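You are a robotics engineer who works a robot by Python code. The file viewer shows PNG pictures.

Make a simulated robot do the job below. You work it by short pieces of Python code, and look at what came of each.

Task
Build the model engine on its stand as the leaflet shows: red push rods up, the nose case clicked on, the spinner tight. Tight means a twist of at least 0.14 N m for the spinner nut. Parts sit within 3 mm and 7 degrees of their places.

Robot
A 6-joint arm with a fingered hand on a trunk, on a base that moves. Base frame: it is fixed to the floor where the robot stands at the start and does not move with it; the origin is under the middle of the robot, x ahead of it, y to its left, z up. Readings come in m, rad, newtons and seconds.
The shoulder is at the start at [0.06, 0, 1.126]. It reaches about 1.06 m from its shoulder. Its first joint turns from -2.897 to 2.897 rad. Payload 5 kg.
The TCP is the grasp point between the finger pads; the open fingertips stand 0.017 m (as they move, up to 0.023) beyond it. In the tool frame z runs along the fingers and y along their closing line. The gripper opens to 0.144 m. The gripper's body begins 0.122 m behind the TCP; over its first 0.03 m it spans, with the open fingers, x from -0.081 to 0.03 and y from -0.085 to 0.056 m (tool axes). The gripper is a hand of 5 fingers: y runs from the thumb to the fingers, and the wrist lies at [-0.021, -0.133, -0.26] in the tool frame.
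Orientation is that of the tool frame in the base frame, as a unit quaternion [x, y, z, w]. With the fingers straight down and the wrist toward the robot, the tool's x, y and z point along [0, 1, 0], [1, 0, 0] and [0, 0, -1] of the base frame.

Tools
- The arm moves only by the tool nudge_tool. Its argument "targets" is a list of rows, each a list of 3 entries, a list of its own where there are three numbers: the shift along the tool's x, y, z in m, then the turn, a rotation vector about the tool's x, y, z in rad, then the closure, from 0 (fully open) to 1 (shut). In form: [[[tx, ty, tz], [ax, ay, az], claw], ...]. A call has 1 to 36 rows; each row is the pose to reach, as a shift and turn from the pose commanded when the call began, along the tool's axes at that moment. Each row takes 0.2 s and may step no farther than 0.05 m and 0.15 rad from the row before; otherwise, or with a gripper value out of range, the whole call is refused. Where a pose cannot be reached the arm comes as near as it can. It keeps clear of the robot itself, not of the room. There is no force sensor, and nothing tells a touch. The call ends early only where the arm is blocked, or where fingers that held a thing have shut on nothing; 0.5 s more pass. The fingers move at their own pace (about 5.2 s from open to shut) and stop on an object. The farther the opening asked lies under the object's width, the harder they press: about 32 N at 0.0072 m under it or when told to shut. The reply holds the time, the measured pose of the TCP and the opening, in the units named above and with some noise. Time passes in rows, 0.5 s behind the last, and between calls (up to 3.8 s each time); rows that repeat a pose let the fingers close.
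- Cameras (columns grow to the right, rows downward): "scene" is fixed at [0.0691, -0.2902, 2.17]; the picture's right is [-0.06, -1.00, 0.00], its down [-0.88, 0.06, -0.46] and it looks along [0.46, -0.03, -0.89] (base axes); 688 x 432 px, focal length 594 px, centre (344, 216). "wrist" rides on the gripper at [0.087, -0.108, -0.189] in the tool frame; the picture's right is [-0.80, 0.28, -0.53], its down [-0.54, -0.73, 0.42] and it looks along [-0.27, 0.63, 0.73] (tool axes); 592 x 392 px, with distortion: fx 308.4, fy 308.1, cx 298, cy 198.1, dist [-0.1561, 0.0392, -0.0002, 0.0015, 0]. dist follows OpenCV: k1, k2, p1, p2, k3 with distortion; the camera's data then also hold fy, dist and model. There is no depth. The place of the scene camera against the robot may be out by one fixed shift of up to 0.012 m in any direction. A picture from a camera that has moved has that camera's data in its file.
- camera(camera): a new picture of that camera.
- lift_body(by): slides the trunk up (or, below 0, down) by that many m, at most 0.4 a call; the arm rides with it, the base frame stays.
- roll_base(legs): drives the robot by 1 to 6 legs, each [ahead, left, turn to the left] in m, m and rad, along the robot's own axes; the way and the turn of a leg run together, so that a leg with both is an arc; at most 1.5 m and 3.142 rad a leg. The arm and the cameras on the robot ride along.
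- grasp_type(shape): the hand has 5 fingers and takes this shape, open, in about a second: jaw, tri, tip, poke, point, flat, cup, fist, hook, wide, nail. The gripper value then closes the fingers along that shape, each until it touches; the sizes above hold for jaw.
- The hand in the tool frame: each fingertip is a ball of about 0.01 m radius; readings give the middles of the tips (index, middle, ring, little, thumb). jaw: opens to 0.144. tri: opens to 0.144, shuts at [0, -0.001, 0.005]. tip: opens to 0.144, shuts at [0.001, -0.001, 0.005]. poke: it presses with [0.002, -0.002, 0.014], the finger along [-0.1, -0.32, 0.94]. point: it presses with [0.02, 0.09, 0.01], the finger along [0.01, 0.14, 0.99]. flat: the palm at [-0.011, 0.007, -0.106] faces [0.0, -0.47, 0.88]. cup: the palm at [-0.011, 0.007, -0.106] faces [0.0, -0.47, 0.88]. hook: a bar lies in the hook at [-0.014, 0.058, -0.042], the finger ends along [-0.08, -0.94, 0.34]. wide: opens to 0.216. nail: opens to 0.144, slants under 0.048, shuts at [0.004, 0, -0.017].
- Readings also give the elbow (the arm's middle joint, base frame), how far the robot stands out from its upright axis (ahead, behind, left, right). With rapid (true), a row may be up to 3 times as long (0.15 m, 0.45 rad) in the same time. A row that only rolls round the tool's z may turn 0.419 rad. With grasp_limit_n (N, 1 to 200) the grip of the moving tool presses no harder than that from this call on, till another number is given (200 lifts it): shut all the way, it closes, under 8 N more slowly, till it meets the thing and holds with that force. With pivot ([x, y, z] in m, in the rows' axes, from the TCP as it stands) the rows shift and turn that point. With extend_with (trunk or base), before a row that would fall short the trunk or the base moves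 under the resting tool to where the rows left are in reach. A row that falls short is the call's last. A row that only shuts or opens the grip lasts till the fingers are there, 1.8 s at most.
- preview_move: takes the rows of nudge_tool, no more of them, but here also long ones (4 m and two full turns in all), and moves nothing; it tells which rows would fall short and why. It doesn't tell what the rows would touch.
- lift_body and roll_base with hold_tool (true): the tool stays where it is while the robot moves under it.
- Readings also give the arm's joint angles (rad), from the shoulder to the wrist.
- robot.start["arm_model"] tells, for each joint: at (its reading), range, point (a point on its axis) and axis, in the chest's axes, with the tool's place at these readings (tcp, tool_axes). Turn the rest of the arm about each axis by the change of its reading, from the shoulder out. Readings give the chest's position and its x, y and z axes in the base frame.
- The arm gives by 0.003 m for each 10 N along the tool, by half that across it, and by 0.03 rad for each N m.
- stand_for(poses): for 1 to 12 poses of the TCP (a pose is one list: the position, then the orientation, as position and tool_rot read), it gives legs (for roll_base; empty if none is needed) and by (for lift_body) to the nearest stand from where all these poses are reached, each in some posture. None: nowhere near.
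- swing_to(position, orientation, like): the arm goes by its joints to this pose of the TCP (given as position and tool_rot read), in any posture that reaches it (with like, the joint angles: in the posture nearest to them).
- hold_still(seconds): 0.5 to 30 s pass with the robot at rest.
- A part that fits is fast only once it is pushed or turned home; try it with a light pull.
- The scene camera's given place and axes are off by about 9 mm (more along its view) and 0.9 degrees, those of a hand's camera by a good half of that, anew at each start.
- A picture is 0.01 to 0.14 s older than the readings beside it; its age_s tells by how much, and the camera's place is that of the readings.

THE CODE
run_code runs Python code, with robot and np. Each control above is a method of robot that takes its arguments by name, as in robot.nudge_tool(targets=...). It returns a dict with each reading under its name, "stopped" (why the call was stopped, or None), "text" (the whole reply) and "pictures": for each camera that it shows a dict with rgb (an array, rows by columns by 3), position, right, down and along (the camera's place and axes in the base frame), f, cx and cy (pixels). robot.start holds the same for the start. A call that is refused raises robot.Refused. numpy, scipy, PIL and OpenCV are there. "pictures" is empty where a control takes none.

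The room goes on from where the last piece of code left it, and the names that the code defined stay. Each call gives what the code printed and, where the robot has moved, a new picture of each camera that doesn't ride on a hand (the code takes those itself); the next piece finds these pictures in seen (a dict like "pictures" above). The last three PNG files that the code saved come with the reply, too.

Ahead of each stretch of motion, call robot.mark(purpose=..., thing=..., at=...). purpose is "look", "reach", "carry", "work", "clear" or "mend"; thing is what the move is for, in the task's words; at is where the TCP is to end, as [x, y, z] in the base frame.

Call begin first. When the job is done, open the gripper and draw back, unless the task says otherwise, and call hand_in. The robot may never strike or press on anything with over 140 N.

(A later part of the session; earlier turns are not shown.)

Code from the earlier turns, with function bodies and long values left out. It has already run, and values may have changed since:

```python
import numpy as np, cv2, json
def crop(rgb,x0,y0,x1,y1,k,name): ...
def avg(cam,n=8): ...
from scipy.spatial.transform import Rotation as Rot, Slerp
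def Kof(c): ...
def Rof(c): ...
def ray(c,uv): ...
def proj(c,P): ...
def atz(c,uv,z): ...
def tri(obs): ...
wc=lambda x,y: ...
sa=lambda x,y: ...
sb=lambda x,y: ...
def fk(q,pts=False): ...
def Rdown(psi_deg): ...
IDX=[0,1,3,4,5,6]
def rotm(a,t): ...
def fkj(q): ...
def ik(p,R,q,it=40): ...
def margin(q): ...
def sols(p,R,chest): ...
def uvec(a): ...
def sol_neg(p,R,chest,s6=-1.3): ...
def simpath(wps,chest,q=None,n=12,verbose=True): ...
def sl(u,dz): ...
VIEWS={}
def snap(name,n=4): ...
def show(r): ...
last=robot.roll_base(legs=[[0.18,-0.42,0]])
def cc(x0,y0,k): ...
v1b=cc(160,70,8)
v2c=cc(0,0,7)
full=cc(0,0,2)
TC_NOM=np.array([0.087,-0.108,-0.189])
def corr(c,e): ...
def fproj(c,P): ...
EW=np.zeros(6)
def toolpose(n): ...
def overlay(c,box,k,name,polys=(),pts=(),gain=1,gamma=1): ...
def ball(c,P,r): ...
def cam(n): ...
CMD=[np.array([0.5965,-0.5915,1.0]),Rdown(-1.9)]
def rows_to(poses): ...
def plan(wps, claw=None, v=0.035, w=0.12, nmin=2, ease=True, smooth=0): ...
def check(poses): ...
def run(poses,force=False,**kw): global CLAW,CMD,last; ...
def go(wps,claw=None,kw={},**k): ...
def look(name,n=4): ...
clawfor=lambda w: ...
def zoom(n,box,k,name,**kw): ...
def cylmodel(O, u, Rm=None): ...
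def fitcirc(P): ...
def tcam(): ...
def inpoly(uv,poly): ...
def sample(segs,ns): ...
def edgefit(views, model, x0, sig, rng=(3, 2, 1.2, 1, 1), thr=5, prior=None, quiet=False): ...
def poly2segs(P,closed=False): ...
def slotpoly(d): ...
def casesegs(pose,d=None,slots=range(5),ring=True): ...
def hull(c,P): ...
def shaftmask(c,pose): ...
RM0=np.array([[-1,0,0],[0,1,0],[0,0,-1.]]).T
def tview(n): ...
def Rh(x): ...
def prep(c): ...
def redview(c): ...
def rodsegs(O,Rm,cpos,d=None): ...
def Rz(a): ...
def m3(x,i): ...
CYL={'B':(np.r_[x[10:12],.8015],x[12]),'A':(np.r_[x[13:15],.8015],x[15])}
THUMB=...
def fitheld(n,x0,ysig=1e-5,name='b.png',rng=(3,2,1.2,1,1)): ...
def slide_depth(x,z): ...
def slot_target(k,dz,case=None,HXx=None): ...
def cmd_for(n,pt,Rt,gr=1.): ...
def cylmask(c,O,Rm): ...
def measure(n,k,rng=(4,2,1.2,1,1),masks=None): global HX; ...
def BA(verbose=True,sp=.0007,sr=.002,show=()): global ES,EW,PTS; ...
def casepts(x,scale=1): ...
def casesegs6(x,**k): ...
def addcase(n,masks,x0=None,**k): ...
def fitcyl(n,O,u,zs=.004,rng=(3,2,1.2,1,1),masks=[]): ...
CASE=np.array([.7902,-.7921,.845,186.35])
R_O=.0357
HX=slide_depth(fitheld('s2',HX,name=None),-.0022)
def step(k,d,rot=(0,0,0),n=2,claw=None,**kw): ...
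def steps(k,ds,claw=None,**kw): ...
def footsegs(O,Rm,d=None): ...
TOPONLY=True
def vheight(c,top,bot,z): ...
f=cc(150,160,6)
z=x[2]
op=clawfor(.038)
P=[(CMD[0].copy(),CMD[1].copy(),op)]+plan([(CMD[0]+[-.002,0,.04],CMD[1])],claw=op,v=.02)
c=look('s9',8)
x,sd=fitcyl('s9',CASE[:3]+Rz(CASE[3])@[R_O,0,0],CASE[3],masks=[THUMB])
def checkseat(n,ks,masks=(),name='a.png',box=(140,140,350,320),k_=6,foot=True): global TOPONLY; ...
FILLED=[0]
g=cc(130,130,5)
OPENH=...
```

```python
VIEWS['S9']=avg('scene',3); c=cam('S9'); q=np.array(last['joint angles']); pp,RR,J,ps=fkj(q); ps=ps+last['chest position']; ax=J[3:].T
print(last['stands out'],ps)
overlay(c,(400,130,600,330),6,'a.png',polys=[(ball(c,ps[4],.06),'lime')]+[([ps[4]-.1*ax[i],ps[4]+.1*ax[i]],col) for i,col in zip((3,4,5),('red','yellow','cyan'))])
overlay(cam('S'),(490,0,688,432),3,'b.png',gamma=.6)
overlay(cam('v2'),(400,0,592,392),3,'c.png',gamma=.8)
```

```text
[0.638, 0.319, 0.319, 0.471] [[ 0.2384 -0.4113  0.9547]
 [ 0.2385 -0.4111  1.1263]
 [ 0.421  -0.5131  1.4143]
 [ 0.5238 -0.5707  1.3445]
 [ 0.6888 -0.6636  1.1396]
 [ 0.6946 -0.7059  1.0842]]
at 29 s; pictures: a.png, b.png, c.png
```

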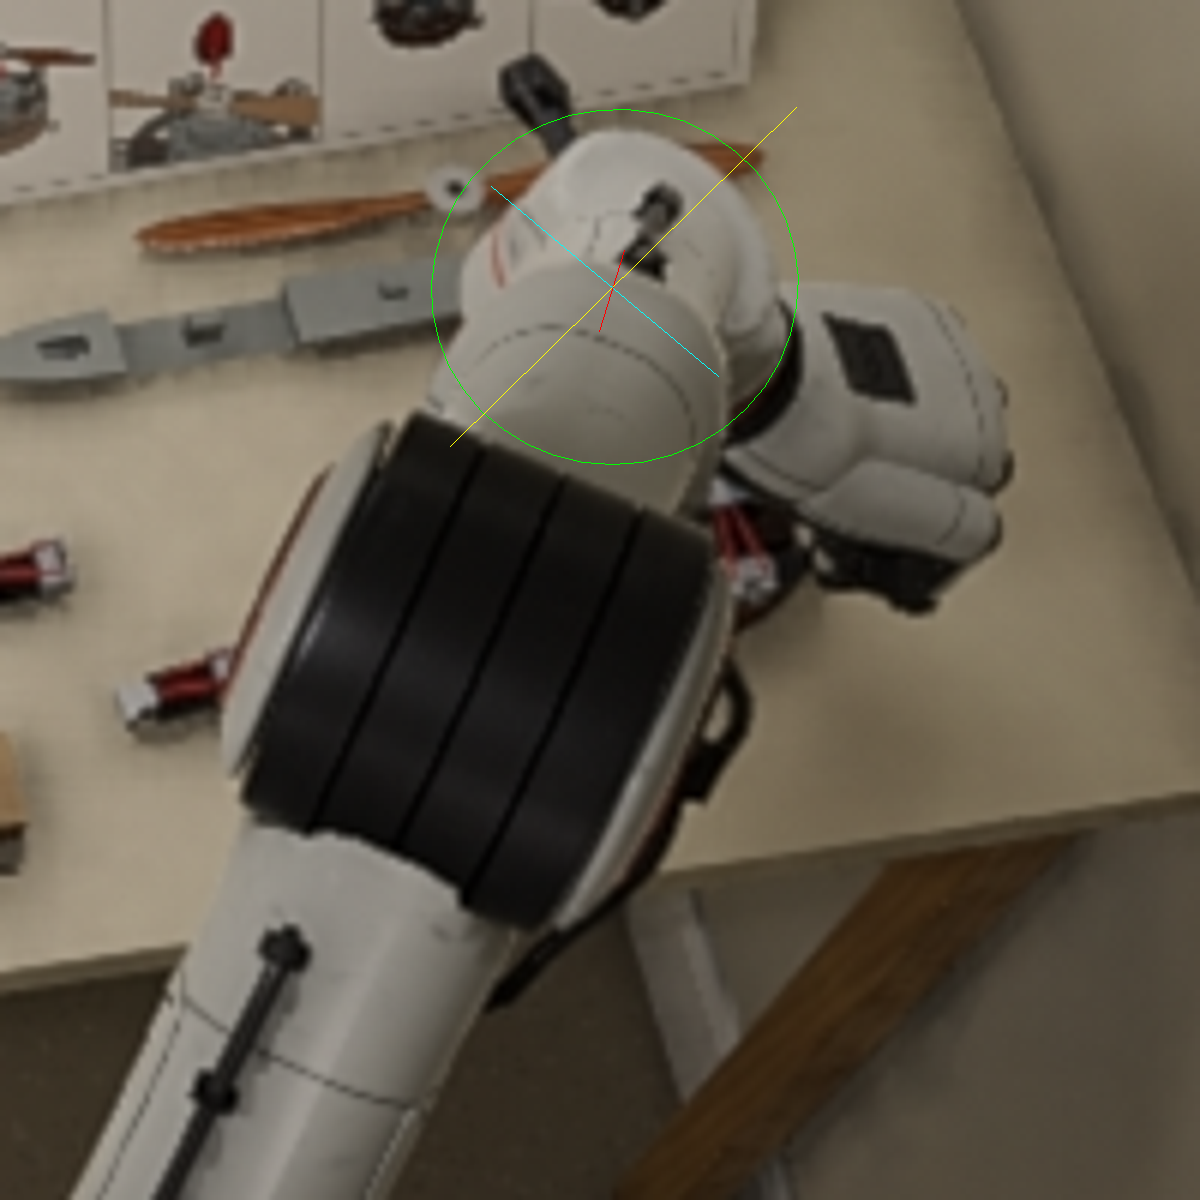

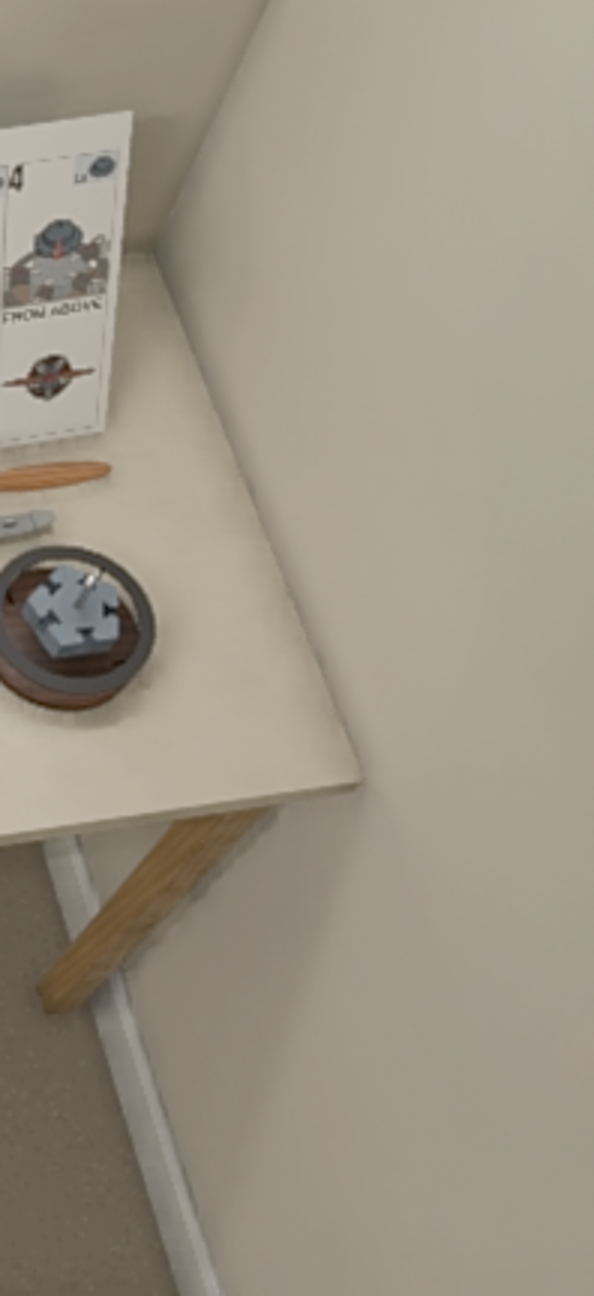

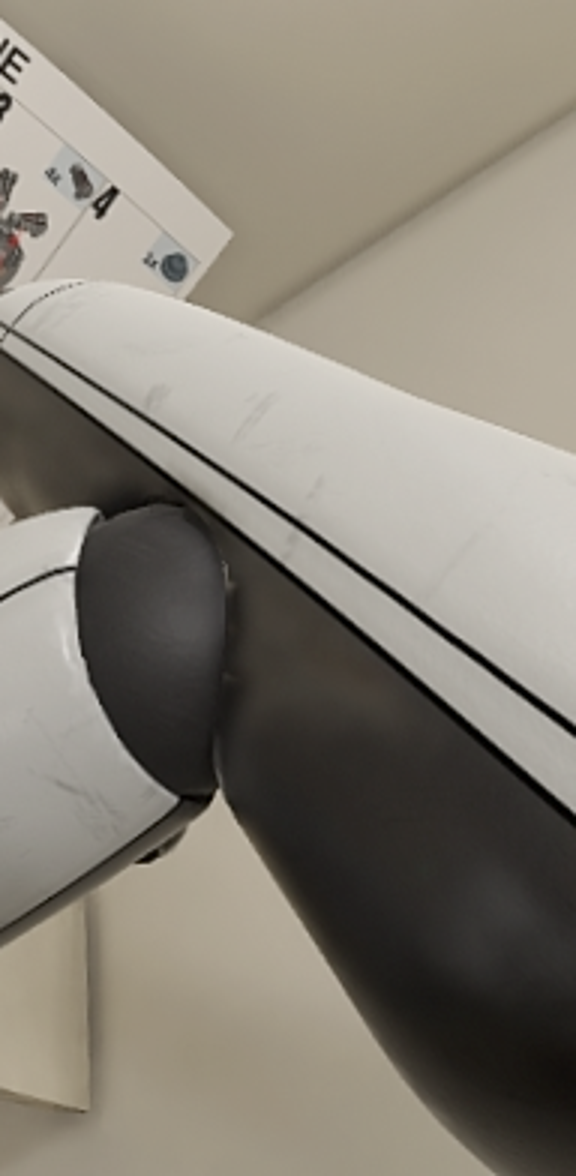

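```python
fb=cc(490,0,3); fc=cc(400,0,3)
obs=[(cam('S'),fb(268,0)),(cam('S'),fb(175,205)),(cam('v2'),fc(258,320)),(cam('v2'),fc(574,104)),(cam('c1'),full(975,212)),(cam('c1'),full(1183,80))]
A=[];b=[]
for c,uv in obs:
    o,v=ray(c,uv); n=np.array([-v[1],v[0]]);n/=np.linalg.norm(n);A.append(n);b.append(n@o[:2])
cor=np.linalg.lstsq(np.array(A),np.array(b),rcond=None)[0]; print(cor,np.array(A)@cor-b)
nW=uvec(96.35)
print('table BR',atz(cam('S'),fb(152,254),.78),'FR',atz(cam('S'),fb(361,780),.78))
print('offsets along wall normal: corner',cor@nW[:2],'table edge',atz(cam('S'),fb(152,254),.78)@nW,atz(cam('S'),fb(361,780),.78)@nW,'skirting',atz(cam('S'),fb(42,845),0)@nW,atz(cam('S'),fb(176,1294),0)@nW,'stand',CASE[:3]@nW)
HX0=np.array([.0226,-.001,-.0024,0,-.02,0])
for k in range(5):
    p,R=slot_target(k,0,HXx=HX0); print(k,p,'wrist',(p+R@[-.0213,-.1333,-.26])@nW,'cam',(p+R@TC_NOM)@nW)
```

```text
[ 1.1475 -0.9183] [-0.0002  0.0025 -0.001  -0.0036 -0.0013  0.0036]
table BR [ 1.2222 -0.9652  0.78  ] FR [ 0.6475 -1.0291  0.78  ]
offsets along wall normal: corner -1.0396132587777485 table edge -1.094498137580205 -1.094417615795148 skirting -1.0913546092226871 -1.0890895595106507 stand -0.8746377552557185
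0 [ 0.7324 -0.7995  0.8562] wrist -0.7423377552557184 cam -0.7676377552557184
1 [ 0.7794 -0.8493  0.8562] wrist -0.9143500721214072 cam -0.8178389703402279
2 [ 0.8413 -0.82    0.8562] wrist -1.03148131685072 cam -0.9465341756582506
3 [ 0.8326 -0.7521  0.8562] wrist -0.9318600903723284 cam -0.9758709716494253
4 [ 0.7653 -0.7394  0.8562] wrist -0.7531595416784186 cam -0.8653069033749702
at 29 s; pictures: none, as the robot has not moved
```

```python
def fit2(views,O,u):
    cs=[cam(n) for n in views]; vs=[]
    for c in cs: vs+=[(c,[]),(redview(c),[])]
    m=lambda x,i: footsegs(x[:3],Rz(x[3])) if i%2==0 else rodsegs(x[:3],Rz(x[3]),cs[i//2]['position'])
    x,sd=edgefit(vs,m,np.r_[O,u],[.004,.004,.00001,4],thr=3,quiet=True); return x
for k in 'AB':
    x=fit2(['c1','c2','c3'],np.r_[CYL[k][0][:2]+[.0015,-.001],.7995],CYL[k][1]); CYL[k]=(x[:3],x[3]); print(k,x)
O=atz(cam('v1'),v1b(607,605),.7995); H=atz(cam('v1'),v1b(468,485),.8045); x=fit2(['v1'],O,np.degrees(np.arctan2(*(H-O)[1::-1]))); CYL['D']=(x[:3],x[3]); print('D',x)
O=atz(cam('v2'),v2c(834,181),.8045); H=atz(cam('v2'),v2c(783,255),.8045); O[2]=.7995; CYL['E']=(O,np.degrees(np.arctan2(*(H-O)[1::-1]))); print('E',CYL['E'],np.linalg.norm(H-O))
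def grasp_pose(k,h):
    O,u=CYL[k]; Rt=Rz(u)@Rh(h).T; return O-Rt@h[:3],Rt
HG=np.array([.0235,-.001,-.0012,0,0,0])
def leanH(deg):
    # hand leans toward the foot; index tip keeps its place on the barrel
    h=np.r_[0,0,0,0,np.radians(deg),0]; tip=np.array([.0116,-.001,.0053]); rel=RM0.T@(HG[:3]-tip)+[-.0012*deg/12,0,.001*deg/12]; h[:3]=tip+Rh(h)@rel; return h
HL=leanH(12); print(HL)
p,R=slot_target(2,0,HXx=HL); print('k2 lean wrist',(p+R@[-.0213,-.1333,-.26])@nW)
def simR(wps,chest,q=None,n=16):
    if q is None: q=sol_neg(wps[0][1],wps[0][2],chest,1.3)
    print('  start',np.round(q[IDX],2))
    for (n0,p0,a0),(n1,p1,a1) in zip(wps[:-1],wps[1:]):
        qs=[];emax=0; s=Slerp([0,1],Rot.from_matrix([a0,a1]))
        for t in np.linspace(0,1,n):
            q,e=ik(np.array(p0)*(1-t)+np.array(p1)*t-chest,s(t).as_matrix(),q); qs.append(q.copy()); emax=max(emax,e)
        qs=np.array(qs); print('  %-8s'%n1,np.round(q[IDX],2),'min|q6| %.2f margin %.2f err %.3f'%(np.abs(qs[:,5]).min(),min(margin(x) for x in qs),emax))
def job(cy,k,h,up=.09):
    g,Rg=grasp_pose(cy,h); s,Rs=slot_target(k,0,HXx=h); Z=np.array([0,0,1.])
    return [(cy+'h',g+.06*Z,Rg),(cy,g,Rg),(cy+'up',g+.13*Z,Rg),('k%dh'%k,s+.04*Z,Rs),('k%d'%k,s-.015*Z,Rs)]
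ch=np.array(last['chest position'])
for j in [job('B',1,HG),job('A',4,HG),job('A',2,HL),job('E',4,HG)]: simR(j,ch)
for ch in [[.28,-.5,1.175],[.31,-.48,1.126],[.33,-.5,1.126]]:
    print(ch)
    for j in [job('E',3,HG),job('D',2,HL)]: simR(j,np.array(ch))
```

```text
A [  0.7561  -0.4847   0.7995 -80.0889]
B [  0.6987  -0.5557   0.7995 -74.7133]
D [ 0.6535 -0.1078  0.7995 87.5742]
E (array([ 0.9078, -0.2451,  0.7995]), np.float64(-163.23852573715016)) 0.03248426426353647
[ 0.0229 -0.001  -0.0048  0.      0.2094  0.    ]
k2 lean wrist -0.9968485440583083
  start [ 0.57  0.35  2.23  1.24  0.55 -2.23]
  B        [ 0.57  0.51  2.21  1.52  0.54 -2.53] min|q6| 0.54 margin 0.34 err 0.000
  Bup      [ 0.57  0.19  2.21  0.92  0.62 -1.91] min|q6| 0.54 margin 0.34 err 0.000
  k1h      [ 0.82  0.66  1.58  0.68  0.57 -1.42] min|q6| 0.57 margin 0.35 err 0.000
  k1       [ 0.82  0.75  1.58  0.84  0.5  -1.57] min|q6| 0.50 margin 0.98 err 0.000
  start [ 0.34  0.37  2.2   1.51  0.35 -2.11]
  A        [ 0.34  0.52  2.18  1.9   0.39 -2.54] min|q6| 0.35 margin 0.37 err 0.000
  Aup      [ 0.34  0.21  2.19  0.99  0.4  -1.59] min|q6| 0.35 margin 0.37 err 0.000
  k4h      [ 0.38  0.92  1.13 -1.07  1.92  1.83] min|q6| 0.11 margin 0.34 err 0.000
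  k4       [ 0.38  0.99  1.13 -1.02  1.82  1.91] min|q6| 1.82 margin 0.94 err 0.000
  start [ 0.22  0.32  2.27  2.54  0.17 -3.07]
  A        [ 0.22  0.48  2.26  2.77  0.33 -3.38] min|q6| 0.17 margin -0.38 err 0.000
  Aup      [ 0.22  0.16  2.26  0.94  0.11 -1.43] min|q6| 0.09 margin -0.38 err 0.000
  k2h      [ 0.79  1.03  0.92  0.27  1.52 -2.6 ] min|q6| 0.11 margin 0.31 err 0.000
  k2       [ 0.79  1.11  0.92  0.31  1.44 -2.62] min|q6| 1.44 margin 0.38 err 0.000
  start [-0.44  0.87  1.32 -1.09  1.38  1.69]
  E        [-0.44  0.97  1.31 -1.09  1.3   1.78] min|q6| 1.30 margin 1.09 err 0.000
  Eup      [-0.44  0.77  1.31 -1.11  1.49  1.57] min|q6| 1.30 margin 1.09 err 0.000
  k4h      [ 0.38  0.92  1.13 -1.07  1.92  1.83] min|q6| 1.49 margin 0.94 err 0.000
  k4       [ 0.38  0.99  1.13 -1.02  1.82  1.91] min|q6| 1.82 margin 0.94 err 0.000
[0.28, -0.5, 1.175]
  start [-0.65  0.85  1.51 -1.05  1.35  1.94]
  E        [-0.65  0.96  1.47 -1.05  1.27  2.03] min|q6| 1.27 margin 0.98 err 0.000
  Eup      [-0.65  0.72  1.52 -1.06  1.46  1.83] min|q6| 1.27 margin 0.98 err 0.000
  k3h      [ 0.51  0.98  1.14 -0.48  2.01  2.74] min|q6| 1.46 margin 0.26 err 0.000
  k3       [ 0.51  1.07  1.12 -0.43  1.91  2.78] min|q6| 1.91 margin 0.22 err 0.000
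  start [-0.7   0.79  1.62  0.2   1.42  3.05]
  D        [-0.7   0.91  1.58  0.25  1.34  3.03] min|q6| 1.34 margin -0.05 err 0.000
  Dup      [-0.7   0.66  1.63  0.13  1.55  3.07] min|q6| 1.34 margin -0.07 err 0.000
  k2h      [0.8  0.72 1.62 0.51 1.18 3.5 ] min|q6| 1.18 margin -0.49 err 0.000
  k2       [0.8  0.82 1.6  0.58 1.11 3.44] min|q6| 1.11 margin -0.49 err 0.000
[0.31, -0.48, 1.126]
  start [-0.65  0.68  1.67 -1.05  1.36  1.93]
  E        [-0.65  0.79  1.65 -1.05  1.27  2.03] min|q6| 1.27 margin 0.90 err 0.000
  Eup      [-0.65  0.56  1.65 -1.07  1.49  1.8 ] min|q6| 1.27 margin 0.90 err 0.000
  k3h      [ 0.56  0.86  1.22 -0.54  2.07  2.68] min|q6| 1.49 margin 0.33 err 0.000
  k3       [ 0.56  0.94  1.22 -0.47  1.95  2.73] min|q6| 1.95 margin 0.28 err 0.000
  start [-0.71  0.62  1.77  0.19  1.44  3.06]
  D        [-0.71  0.74  1.75  0.25  1.34  3.03] min|q6| 1.34 margin -0.06 err 0.000
  Dup      [-0.71  0.5   1.76  0.11  1.58  3.08] min|q6| 1.34 margin -0.08 err 0.000
  k2h      [0.86 0.63 1.64 0.42 1.29 3.49] min|q6| 1.29 margin -0.49 err 0.000
  k2       [0.86 0.72 1.64 0.49 1.2  3.44] min|q6| 1.20 margin -0.49 err 0.000
[0.33, -0.5, 1.126]
  start [-0.7   0.67  1.68 -1.04  1.38  1.96]
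  E        [-0.7   0.78  1.66 -1.03  1.29  2.06] min|q6| 1.29 margin 0.89 err 0.000
  Eup      [-0.7   0.55  1.67 -1.06  1.51  1.83] min|q6| 1.29 margin 0.89 err 0.000
  k3h      [ 0.55  0.78  1.36 -0.48  1.98  2.72] min|q6| 1.51 margin 0.28 err 0.000
  k3       [ 0.55  0.87  1.36 -0.42  1.86  2.77] min|q6| 1.86 margin 0.23 err 0.000
  start [-0.76  0.62  1.78  0.23  1.41  3.1 ]
  D        [-0.76  0.73  1.76  0.29  1.31  3.07] min|q6| 1.31 margin -0.10 err 0.000
  Dup      [-0.76  0.49  1.76  0.15  1.55  3.13] min|q6| 1.31 margin -0.13 err 0.000
  k2h      [0.87 0.56 1.75 0.45 1.25 3.46] min|q6| 1.25 margin -0.46 err 0.000
  k2       [0.87 0.66 1.75 0.52 1.17 3.4 ] min|q6| 1.17 margin -0.46 err 0.000
at 29 s; pictures: none, as the robot has not moved
```

```python
Z=np.array([0,0,1.])
g,Rg=grasp_pose('B',HG); robot.mark(purpose='reach',thing='second cylinder',at=g.tolist())
OFF=np.array([.0018,-.003,0])
P=plan([([.716,-.775,.95],-68),([.70,-.68,.965],-15),(g-OFF+.08*Z,Rg),(g-OFF+.012*Z,Rg)],smooth=1.5)
run(P); c=look('b1',6)
def pregrasp(n,k,h,zs=1e-5):
    c=corr(VIEWS[n],EW); x,sd=fitcyl(n,*CYL[k],zs=zs,masks=OPENH if False else []); x2,_=fitcyl(n,x[:3],x[3]); print('cyl',x,'free z',x2)
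    p,R=toolpose(n); Rt=Rz(x[3])@Rh(h).T; pt=x[:3]-Rt@h[:3]; print('to go mm',np.round((pt-p)*1e3,1),'deg',np.round(np.degrees(Rot.from_matrix(Rt@R.T).as_rotvec()),2))
    overlay(c,(200,180,350,320),7,'a.png',polys=[(s,'lime') for s in footsegs(x[:3],Rz(x[3]))+rodsegs(x[:3],Rz(x[3]),c['position'])],gamma=.8)
    return pt,Rt
pt,Rt=pregrasp('b1','B',HG)
```

```text
rows 19 end q [ 0.57  0.47  2.23  1.48  0.54 -2.48] min|q6| 0.21 margin 0.33 err 0.0001 maxstep 0.53
t 33.3 stopped None cmd [ 0.7041 -0.5751  0.8103] meas-cmd mm [ 1.2 -2.  -2.5] rot mrad [ 0.  0. -3.] width 0.0382 chest [0.1773, -0.4118, 1.1261]
b1 camTCP-cmd mm [ 2.  -2.  -3.1] rot [ 0.5  1.2 -0.4] tips [[12.2, 28.6, 5.5], [-12.2, 28.9, 4.8], [0.5, -30.5, 3.5]]
cyl [  0.6972  -0.5566   0.7995 -74.9271] free z [  0.6971  -0.5566   0.7997 -75.0231]
to go mm [-1.7 -2.1 -8.9] deg [-0.03 -0.07 -0.19]
at 33 s; pictures: scene, a.png
```

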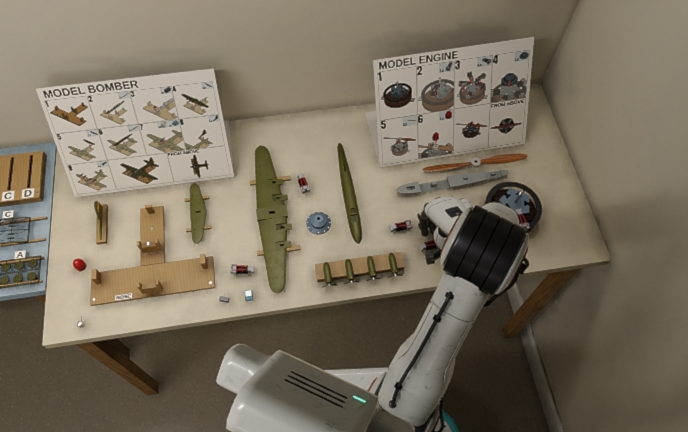

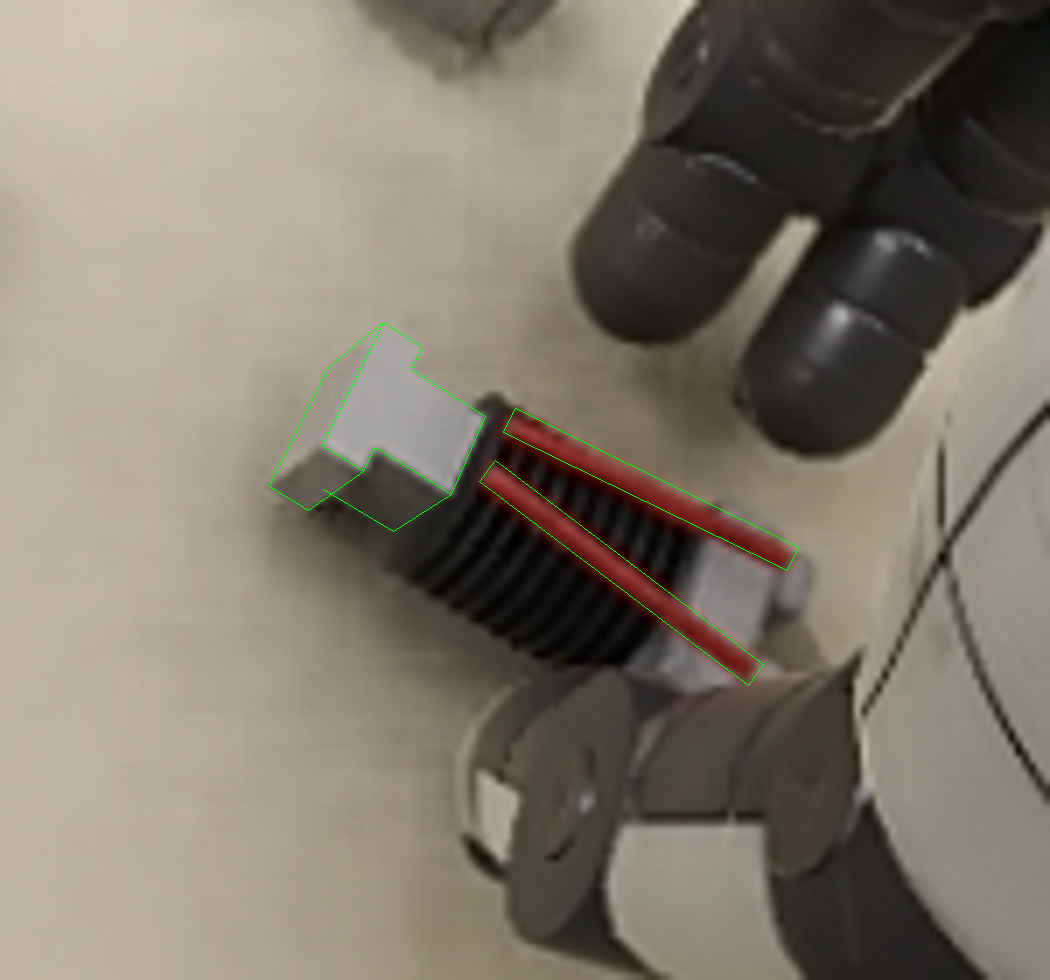

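```python
def grasp(n,pt,Rt,h,name,dz=0):
    global HX
    pc,Rc=cmd_for(n,pt,Rt); pc=pc+dz*Z
    run(plan([(pc,Rc)],v=.008)+[(pc,Rc,1.0)])
    look(name,8); HX=fitheld(name,np.array(h),ysig=.0006,rng=(4,3,2,1.2,1)); HX=fitheld(name,np.r_[HX[0],-.001,HX[2:]],ysig=.0006); p,R=toolpose(name); print('O',p+R@HX[:3])
def fitheld(n,x0,ysig=1e-5,name='b.png',rng=(3,2,1.2,1,1)):
    t=tview(n)
    m=lambda x,i: footsegs(x[:3],Rh(x)) if i==0 else rodsegs(x[:3],Rh(x),t['position'])
    x,sd=edgefit([(t,[THUMB]),(redview(t),[THUMB])],m,x0,[.003,ysig,.003,.03,.05,.05],thr=2,rng=rng); print('held',x,sd)
    overlay(t,(235,205,335,280),11,name,polys=[(s,'lime') for s in m(x,0)+m(x,1)],gamma=.8); return x
grasp('b1',pt,Rt,HG,'b2',dz=-.001)
```

```text
rows 3 end q [ 0.57  0.49  2.22  1.52  0.54 -2.54] min|q6| 0.54 margin 0.34 err 0.0002 maxstep 0.03
t 35.7 stopped None cmd [ 0.7023 -0.5771  0.8004] meas-cmd mm [ 1.4 -3.1 -0.1] rot mrad [0.5 1.2 0.3] width 0.0158 chest [0.1774, -0.4118, 1.1261]
b2 camTCP-cmd mm [ 1.8 -1.5  0.1] rot [0.5 0.8 3.3] tips [[12.2, 16.5, 6.0], [-11.9, 18.1, 5.5], [1.0, -18.9, 4.0]]
n 280 med px 0.20
held [ 0.023  -0.0009 -0.0007 -0.0204 -0.0044 -0.0118] [0.0001 0.0002 0.0004 0.0056 0.0045 0.0033]
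n 279 med px 0.21
held [ 0.023  -0.0009 -0.0005 -0.0261 -0.0029 -0.0149] [0.0001 0.0002 0.0004 0.0057 0.0045 0.0033]
O [ 0.6972 -0.5567  0.801 ]
at 36 s; pictures: scene, b.png
```

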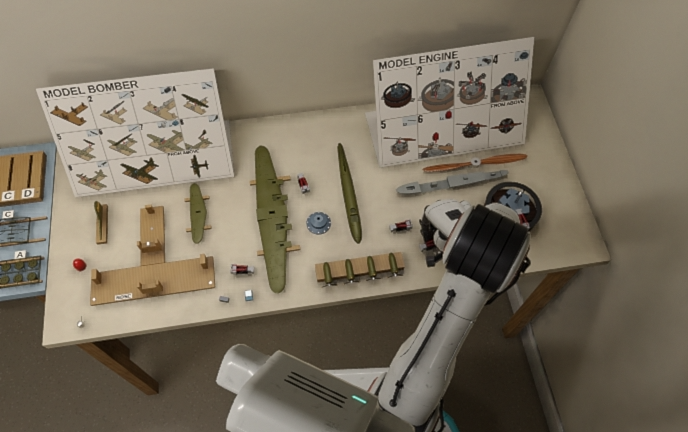

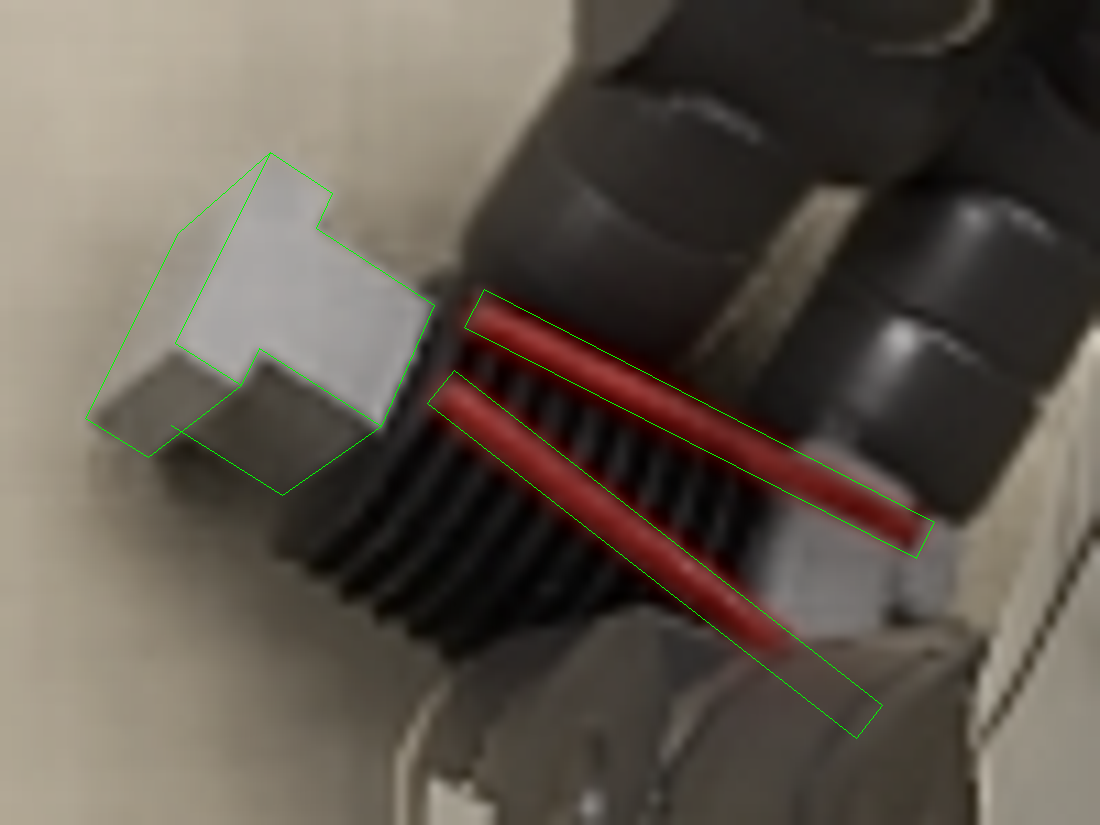

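```python
pt,Rt=slot_target(1,.0045); robot.mark(purpose='carry',thing='second cylinder',at=(pt-.019*Z).tolist())
pc=pt-OFF
P=plan([(CMD[0]+.05*Z,CMD[1]),([.725,-.72,.935],0),(pc+[-.003,0,.065],Rt),(pc+.012*Z,Rt)],smooth=1.3)
P+=[(pc+.006*Z,Rt,1.),(pc+.002*Z,Rt,1.),(pc,Rt,1.)]
run(P); look('b3',8); x,B=measure('b3',1)
```

```text
rows 17 end q [ 0.82  0.71  1.61  0.88  0.53 -1.62] min|q6| 0.53 margin 0.33 err 0.0001 maxstep 0.14
t 40.3 stopped None cmd [ 0.7778 -0.8468  0.863 ] meas-cmd mm [-1.  -1.6  1.1] rot mrad [-0.2  0.8 -1.4] width 0.0155 chest [0.1767, -0.4126, 1.1255]
b3 camTCP-cmd mm [ 2.5 -2.5  1.5] rot [ 0.7  2.4 -2.7] tips [[12.2, 16.5, 6.0], [-13.1, 17.3, 4.6], [-0.2, -19.5, 3.7]]
n 286 med px 0.18
held [ 0.0227 -0.0009  0.0002 -0.0159 -0.0127 -0.0158] [0.     0.     0.0001 0.0052 0.0043 0.0032]
n 893 med px 0.16
case [  0.7894  -0.793    0.8463 186.3056] d mm [-0.78 -0.92  1.3 ] [0.027  0.0156 0.0503]
bar bottom vs slot (radial, tang, up) mm [-1.29  1.43  3.85] rot deg [ 0.44 -0.54 -0.17]
at 40 s; pictures: scene, a.png, b.png
```

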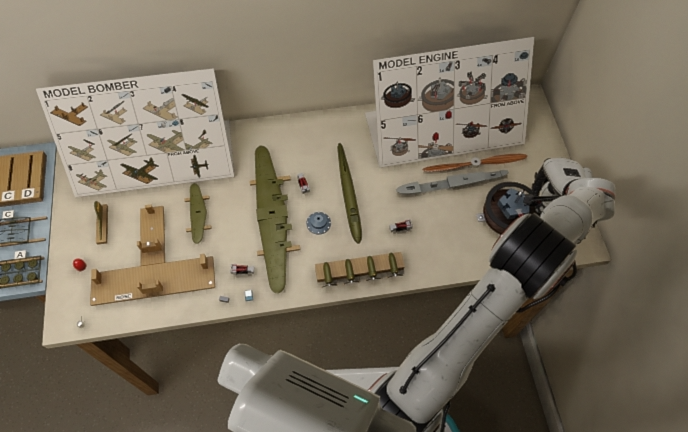

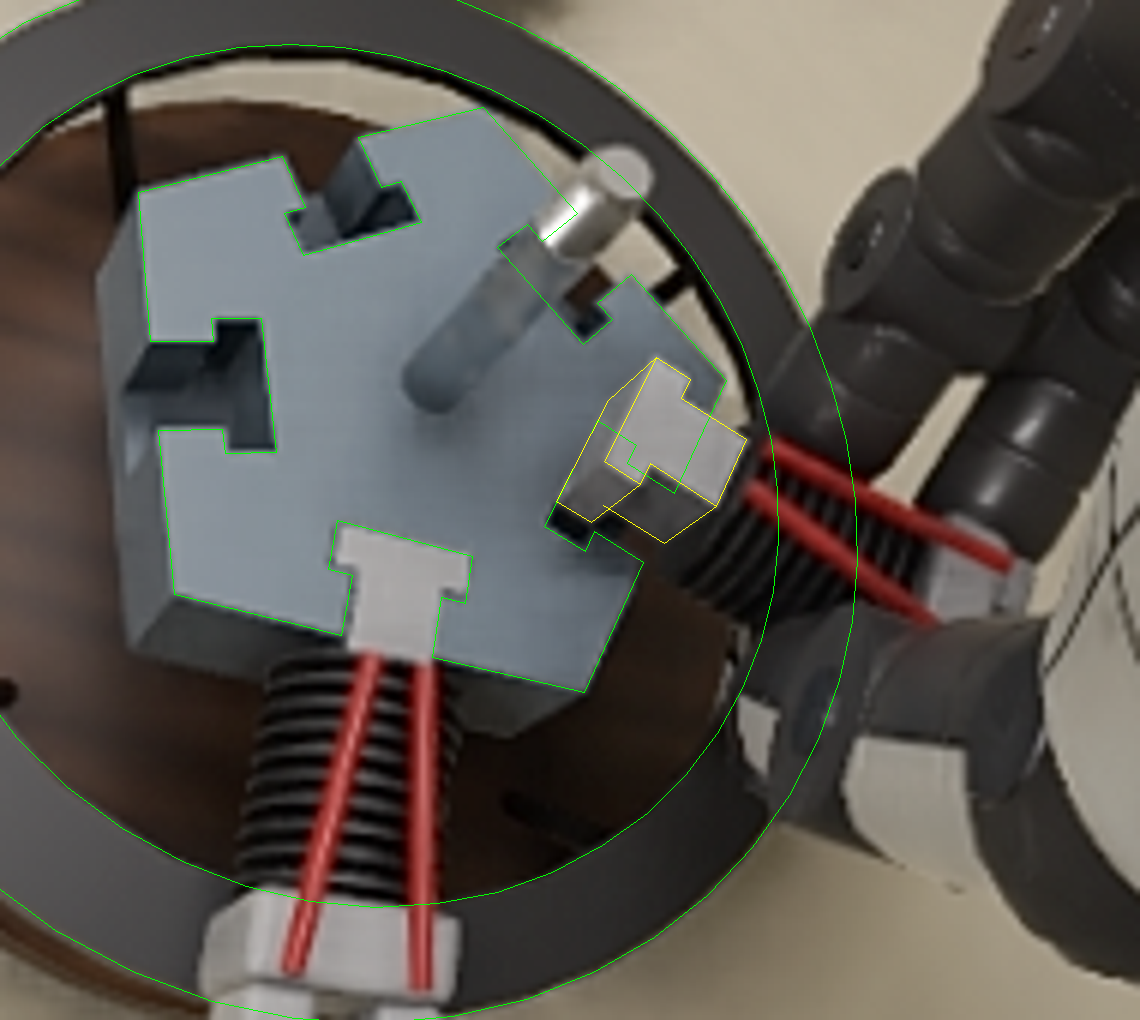

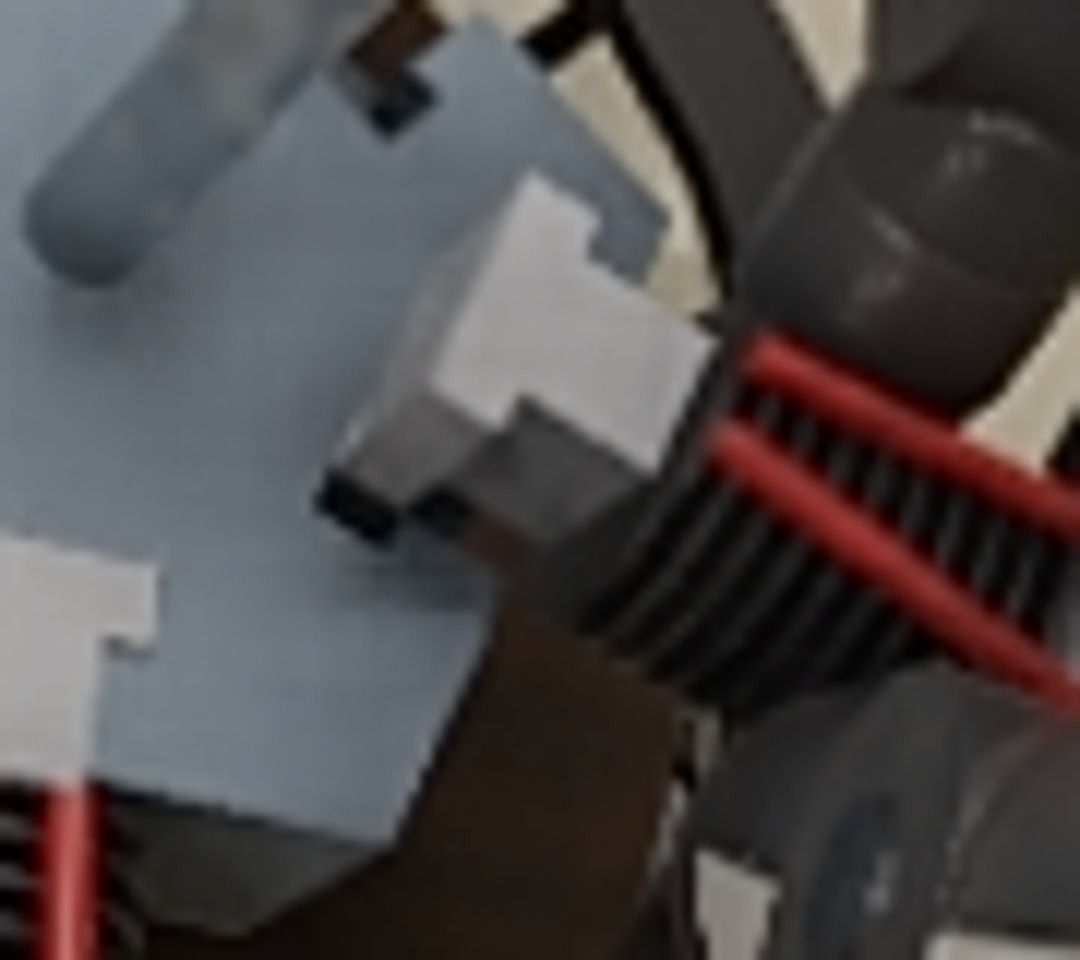

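```python
step(1,[1.4,-1.3,-2.8])
look('b4',8); x,B=measure('b4',1)
```

```text
rows 2 end q [ 0.82  0.71  1.61  0.88  0.53 -1.63] min|q6| 0.53 margin 0.95 err 0.0001 maxstep 0.02
t 41.2 stopped None cmd [ 0.7762 -0.8479  0.8602] meas-cmd mm [-0.3 -3.5  0.7] rot mrad [-0.2  0.8 -0.1] width 0.0155 chest [0.1767, -0.4127, 1.1255]
b4 camTCP-cmd mm [ 2.8 -3.2  0.5] rot [ 0.8  0.6 -0.2] tips [[12.2, 16.5, 6.0], [-13.1, 17.3, 4.6], [-0.2, -19.5, 3.7]]
n 286 med px 0.18
held [ 0.0227 -0.0009  0.0002 -0.0166 -0.0159 -0.0207] [0.     0.     0.0001 0.0052 0.0044 0.0033]
n 896 med px 0.16
case [  0.7895  -0.7928   0.845  186.3707] d mm [-0.74 -0.72 -0.03] [0.0264 0.0154 0.0487]
bar bottom vs slot (radial, tang, up) mm [1.04 0.5  1.32] rot deg [ 0.5  -0.7  -0.37]
at 41 s; pictures: scene, a.png, b.png
```

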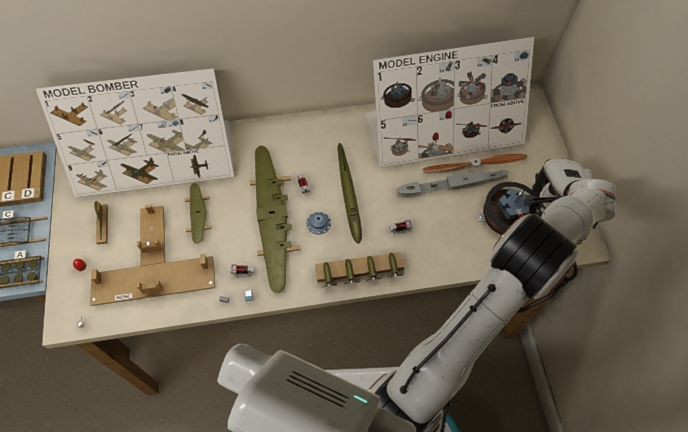

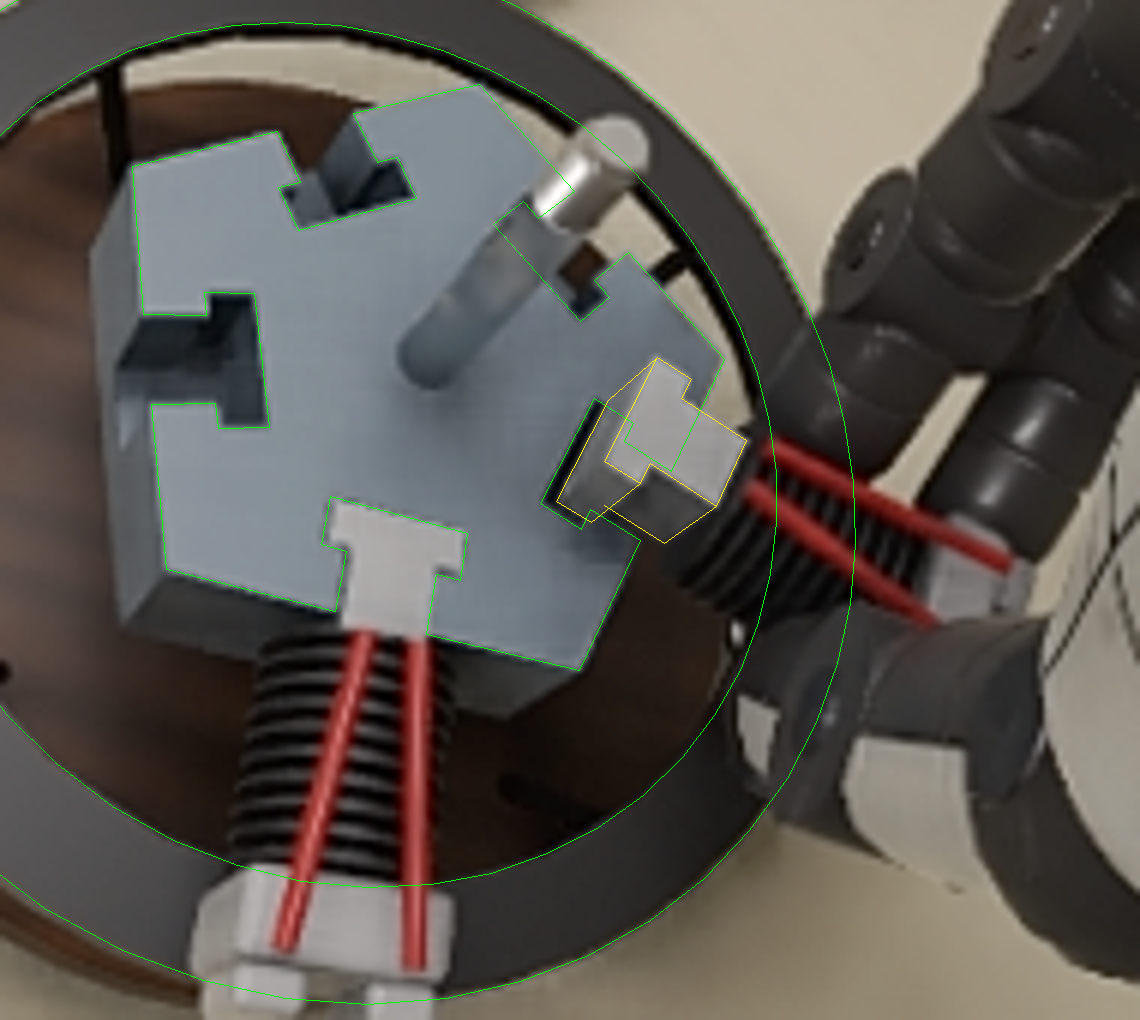

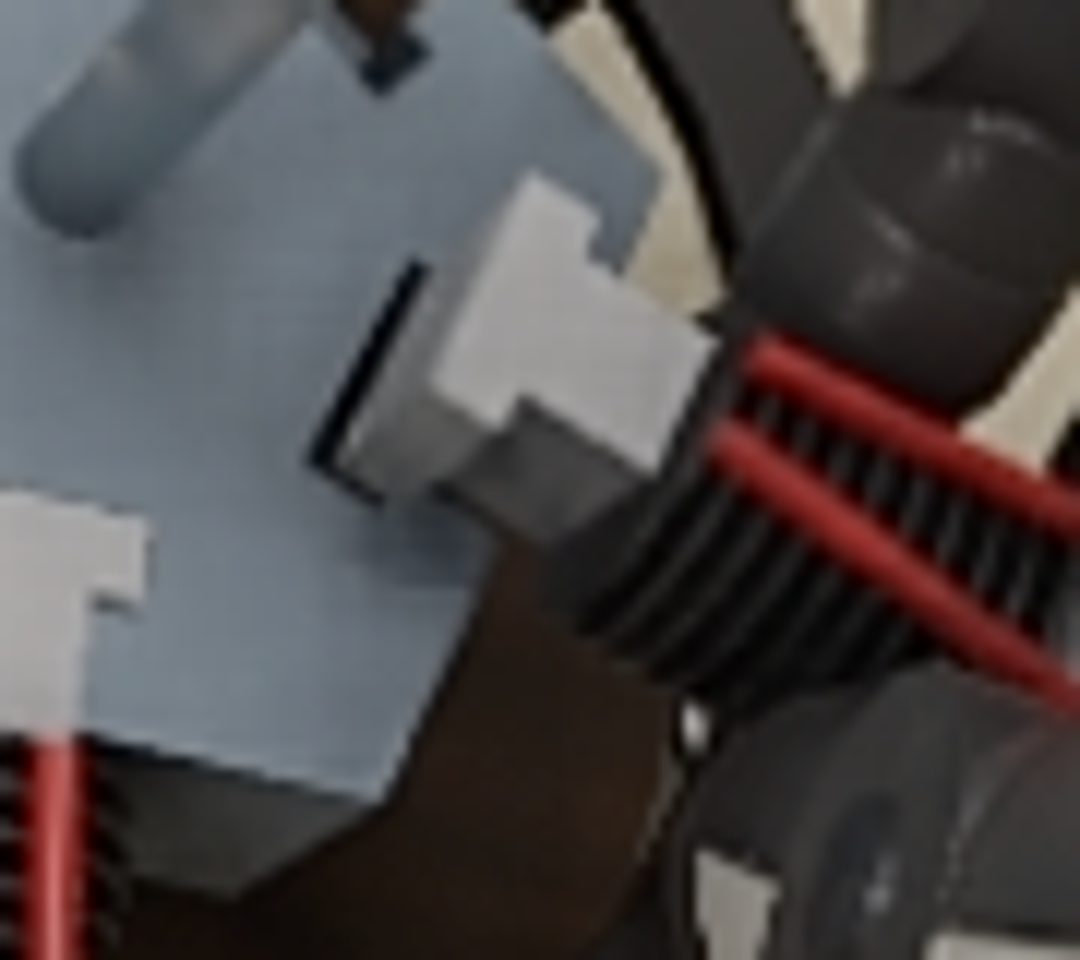

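```python
steps(1,[[-.7,-.2,-.8],[-.8,-.2,-2],[-.8,-.2,-3.3]])
TOPONLY=True
look('b5',8); x,B=measure('b5',1)
```

```text
rows 3 end q [ 0.82  0.71  1.62  0.9   0.52 -1.64] min|q6| 0.52 margin 0.95 err 0.0001 maxstep 0.02
t 42.0 stopped None cmd [ 0.7762 -0.8471  0.8569] meas-cmd mm [ 0.6 -2.9  1.7] rot mrad [ 4.  -1.  -4.1] width 0.0155 chest [0.1767, -0.4126, 1.1255]
b5 camTCP-cmd mm [ 1.8 -0.7  1.5] rot [ 2.9  0.5 -3.6] tips [[12.2, 16.5, 6.0], [-13.1, 17.3, 4.6], [0.8, -18.7, 4.2]]
n 235 med px 0.21
held [ 0.0228 -0.0009 -0.0008 -0.0157  0.0034 -0.0247] [0.     0.     0.0001 0.0078 0.006  0.0039]
n 864 med px 0.17
case [  0.7894  -0.791    0.8441 186.3139] d mm [-0.85  1.1  -0.86] [0.0274 0.0158 0.0503]
bar bottom vs slot (radial, tang, up) mm [-0.7  -0.58  1.11] rot deg [ 0.53  0.53 -0.73]
at 42 s; pictures: scene, a.png, b.png
```

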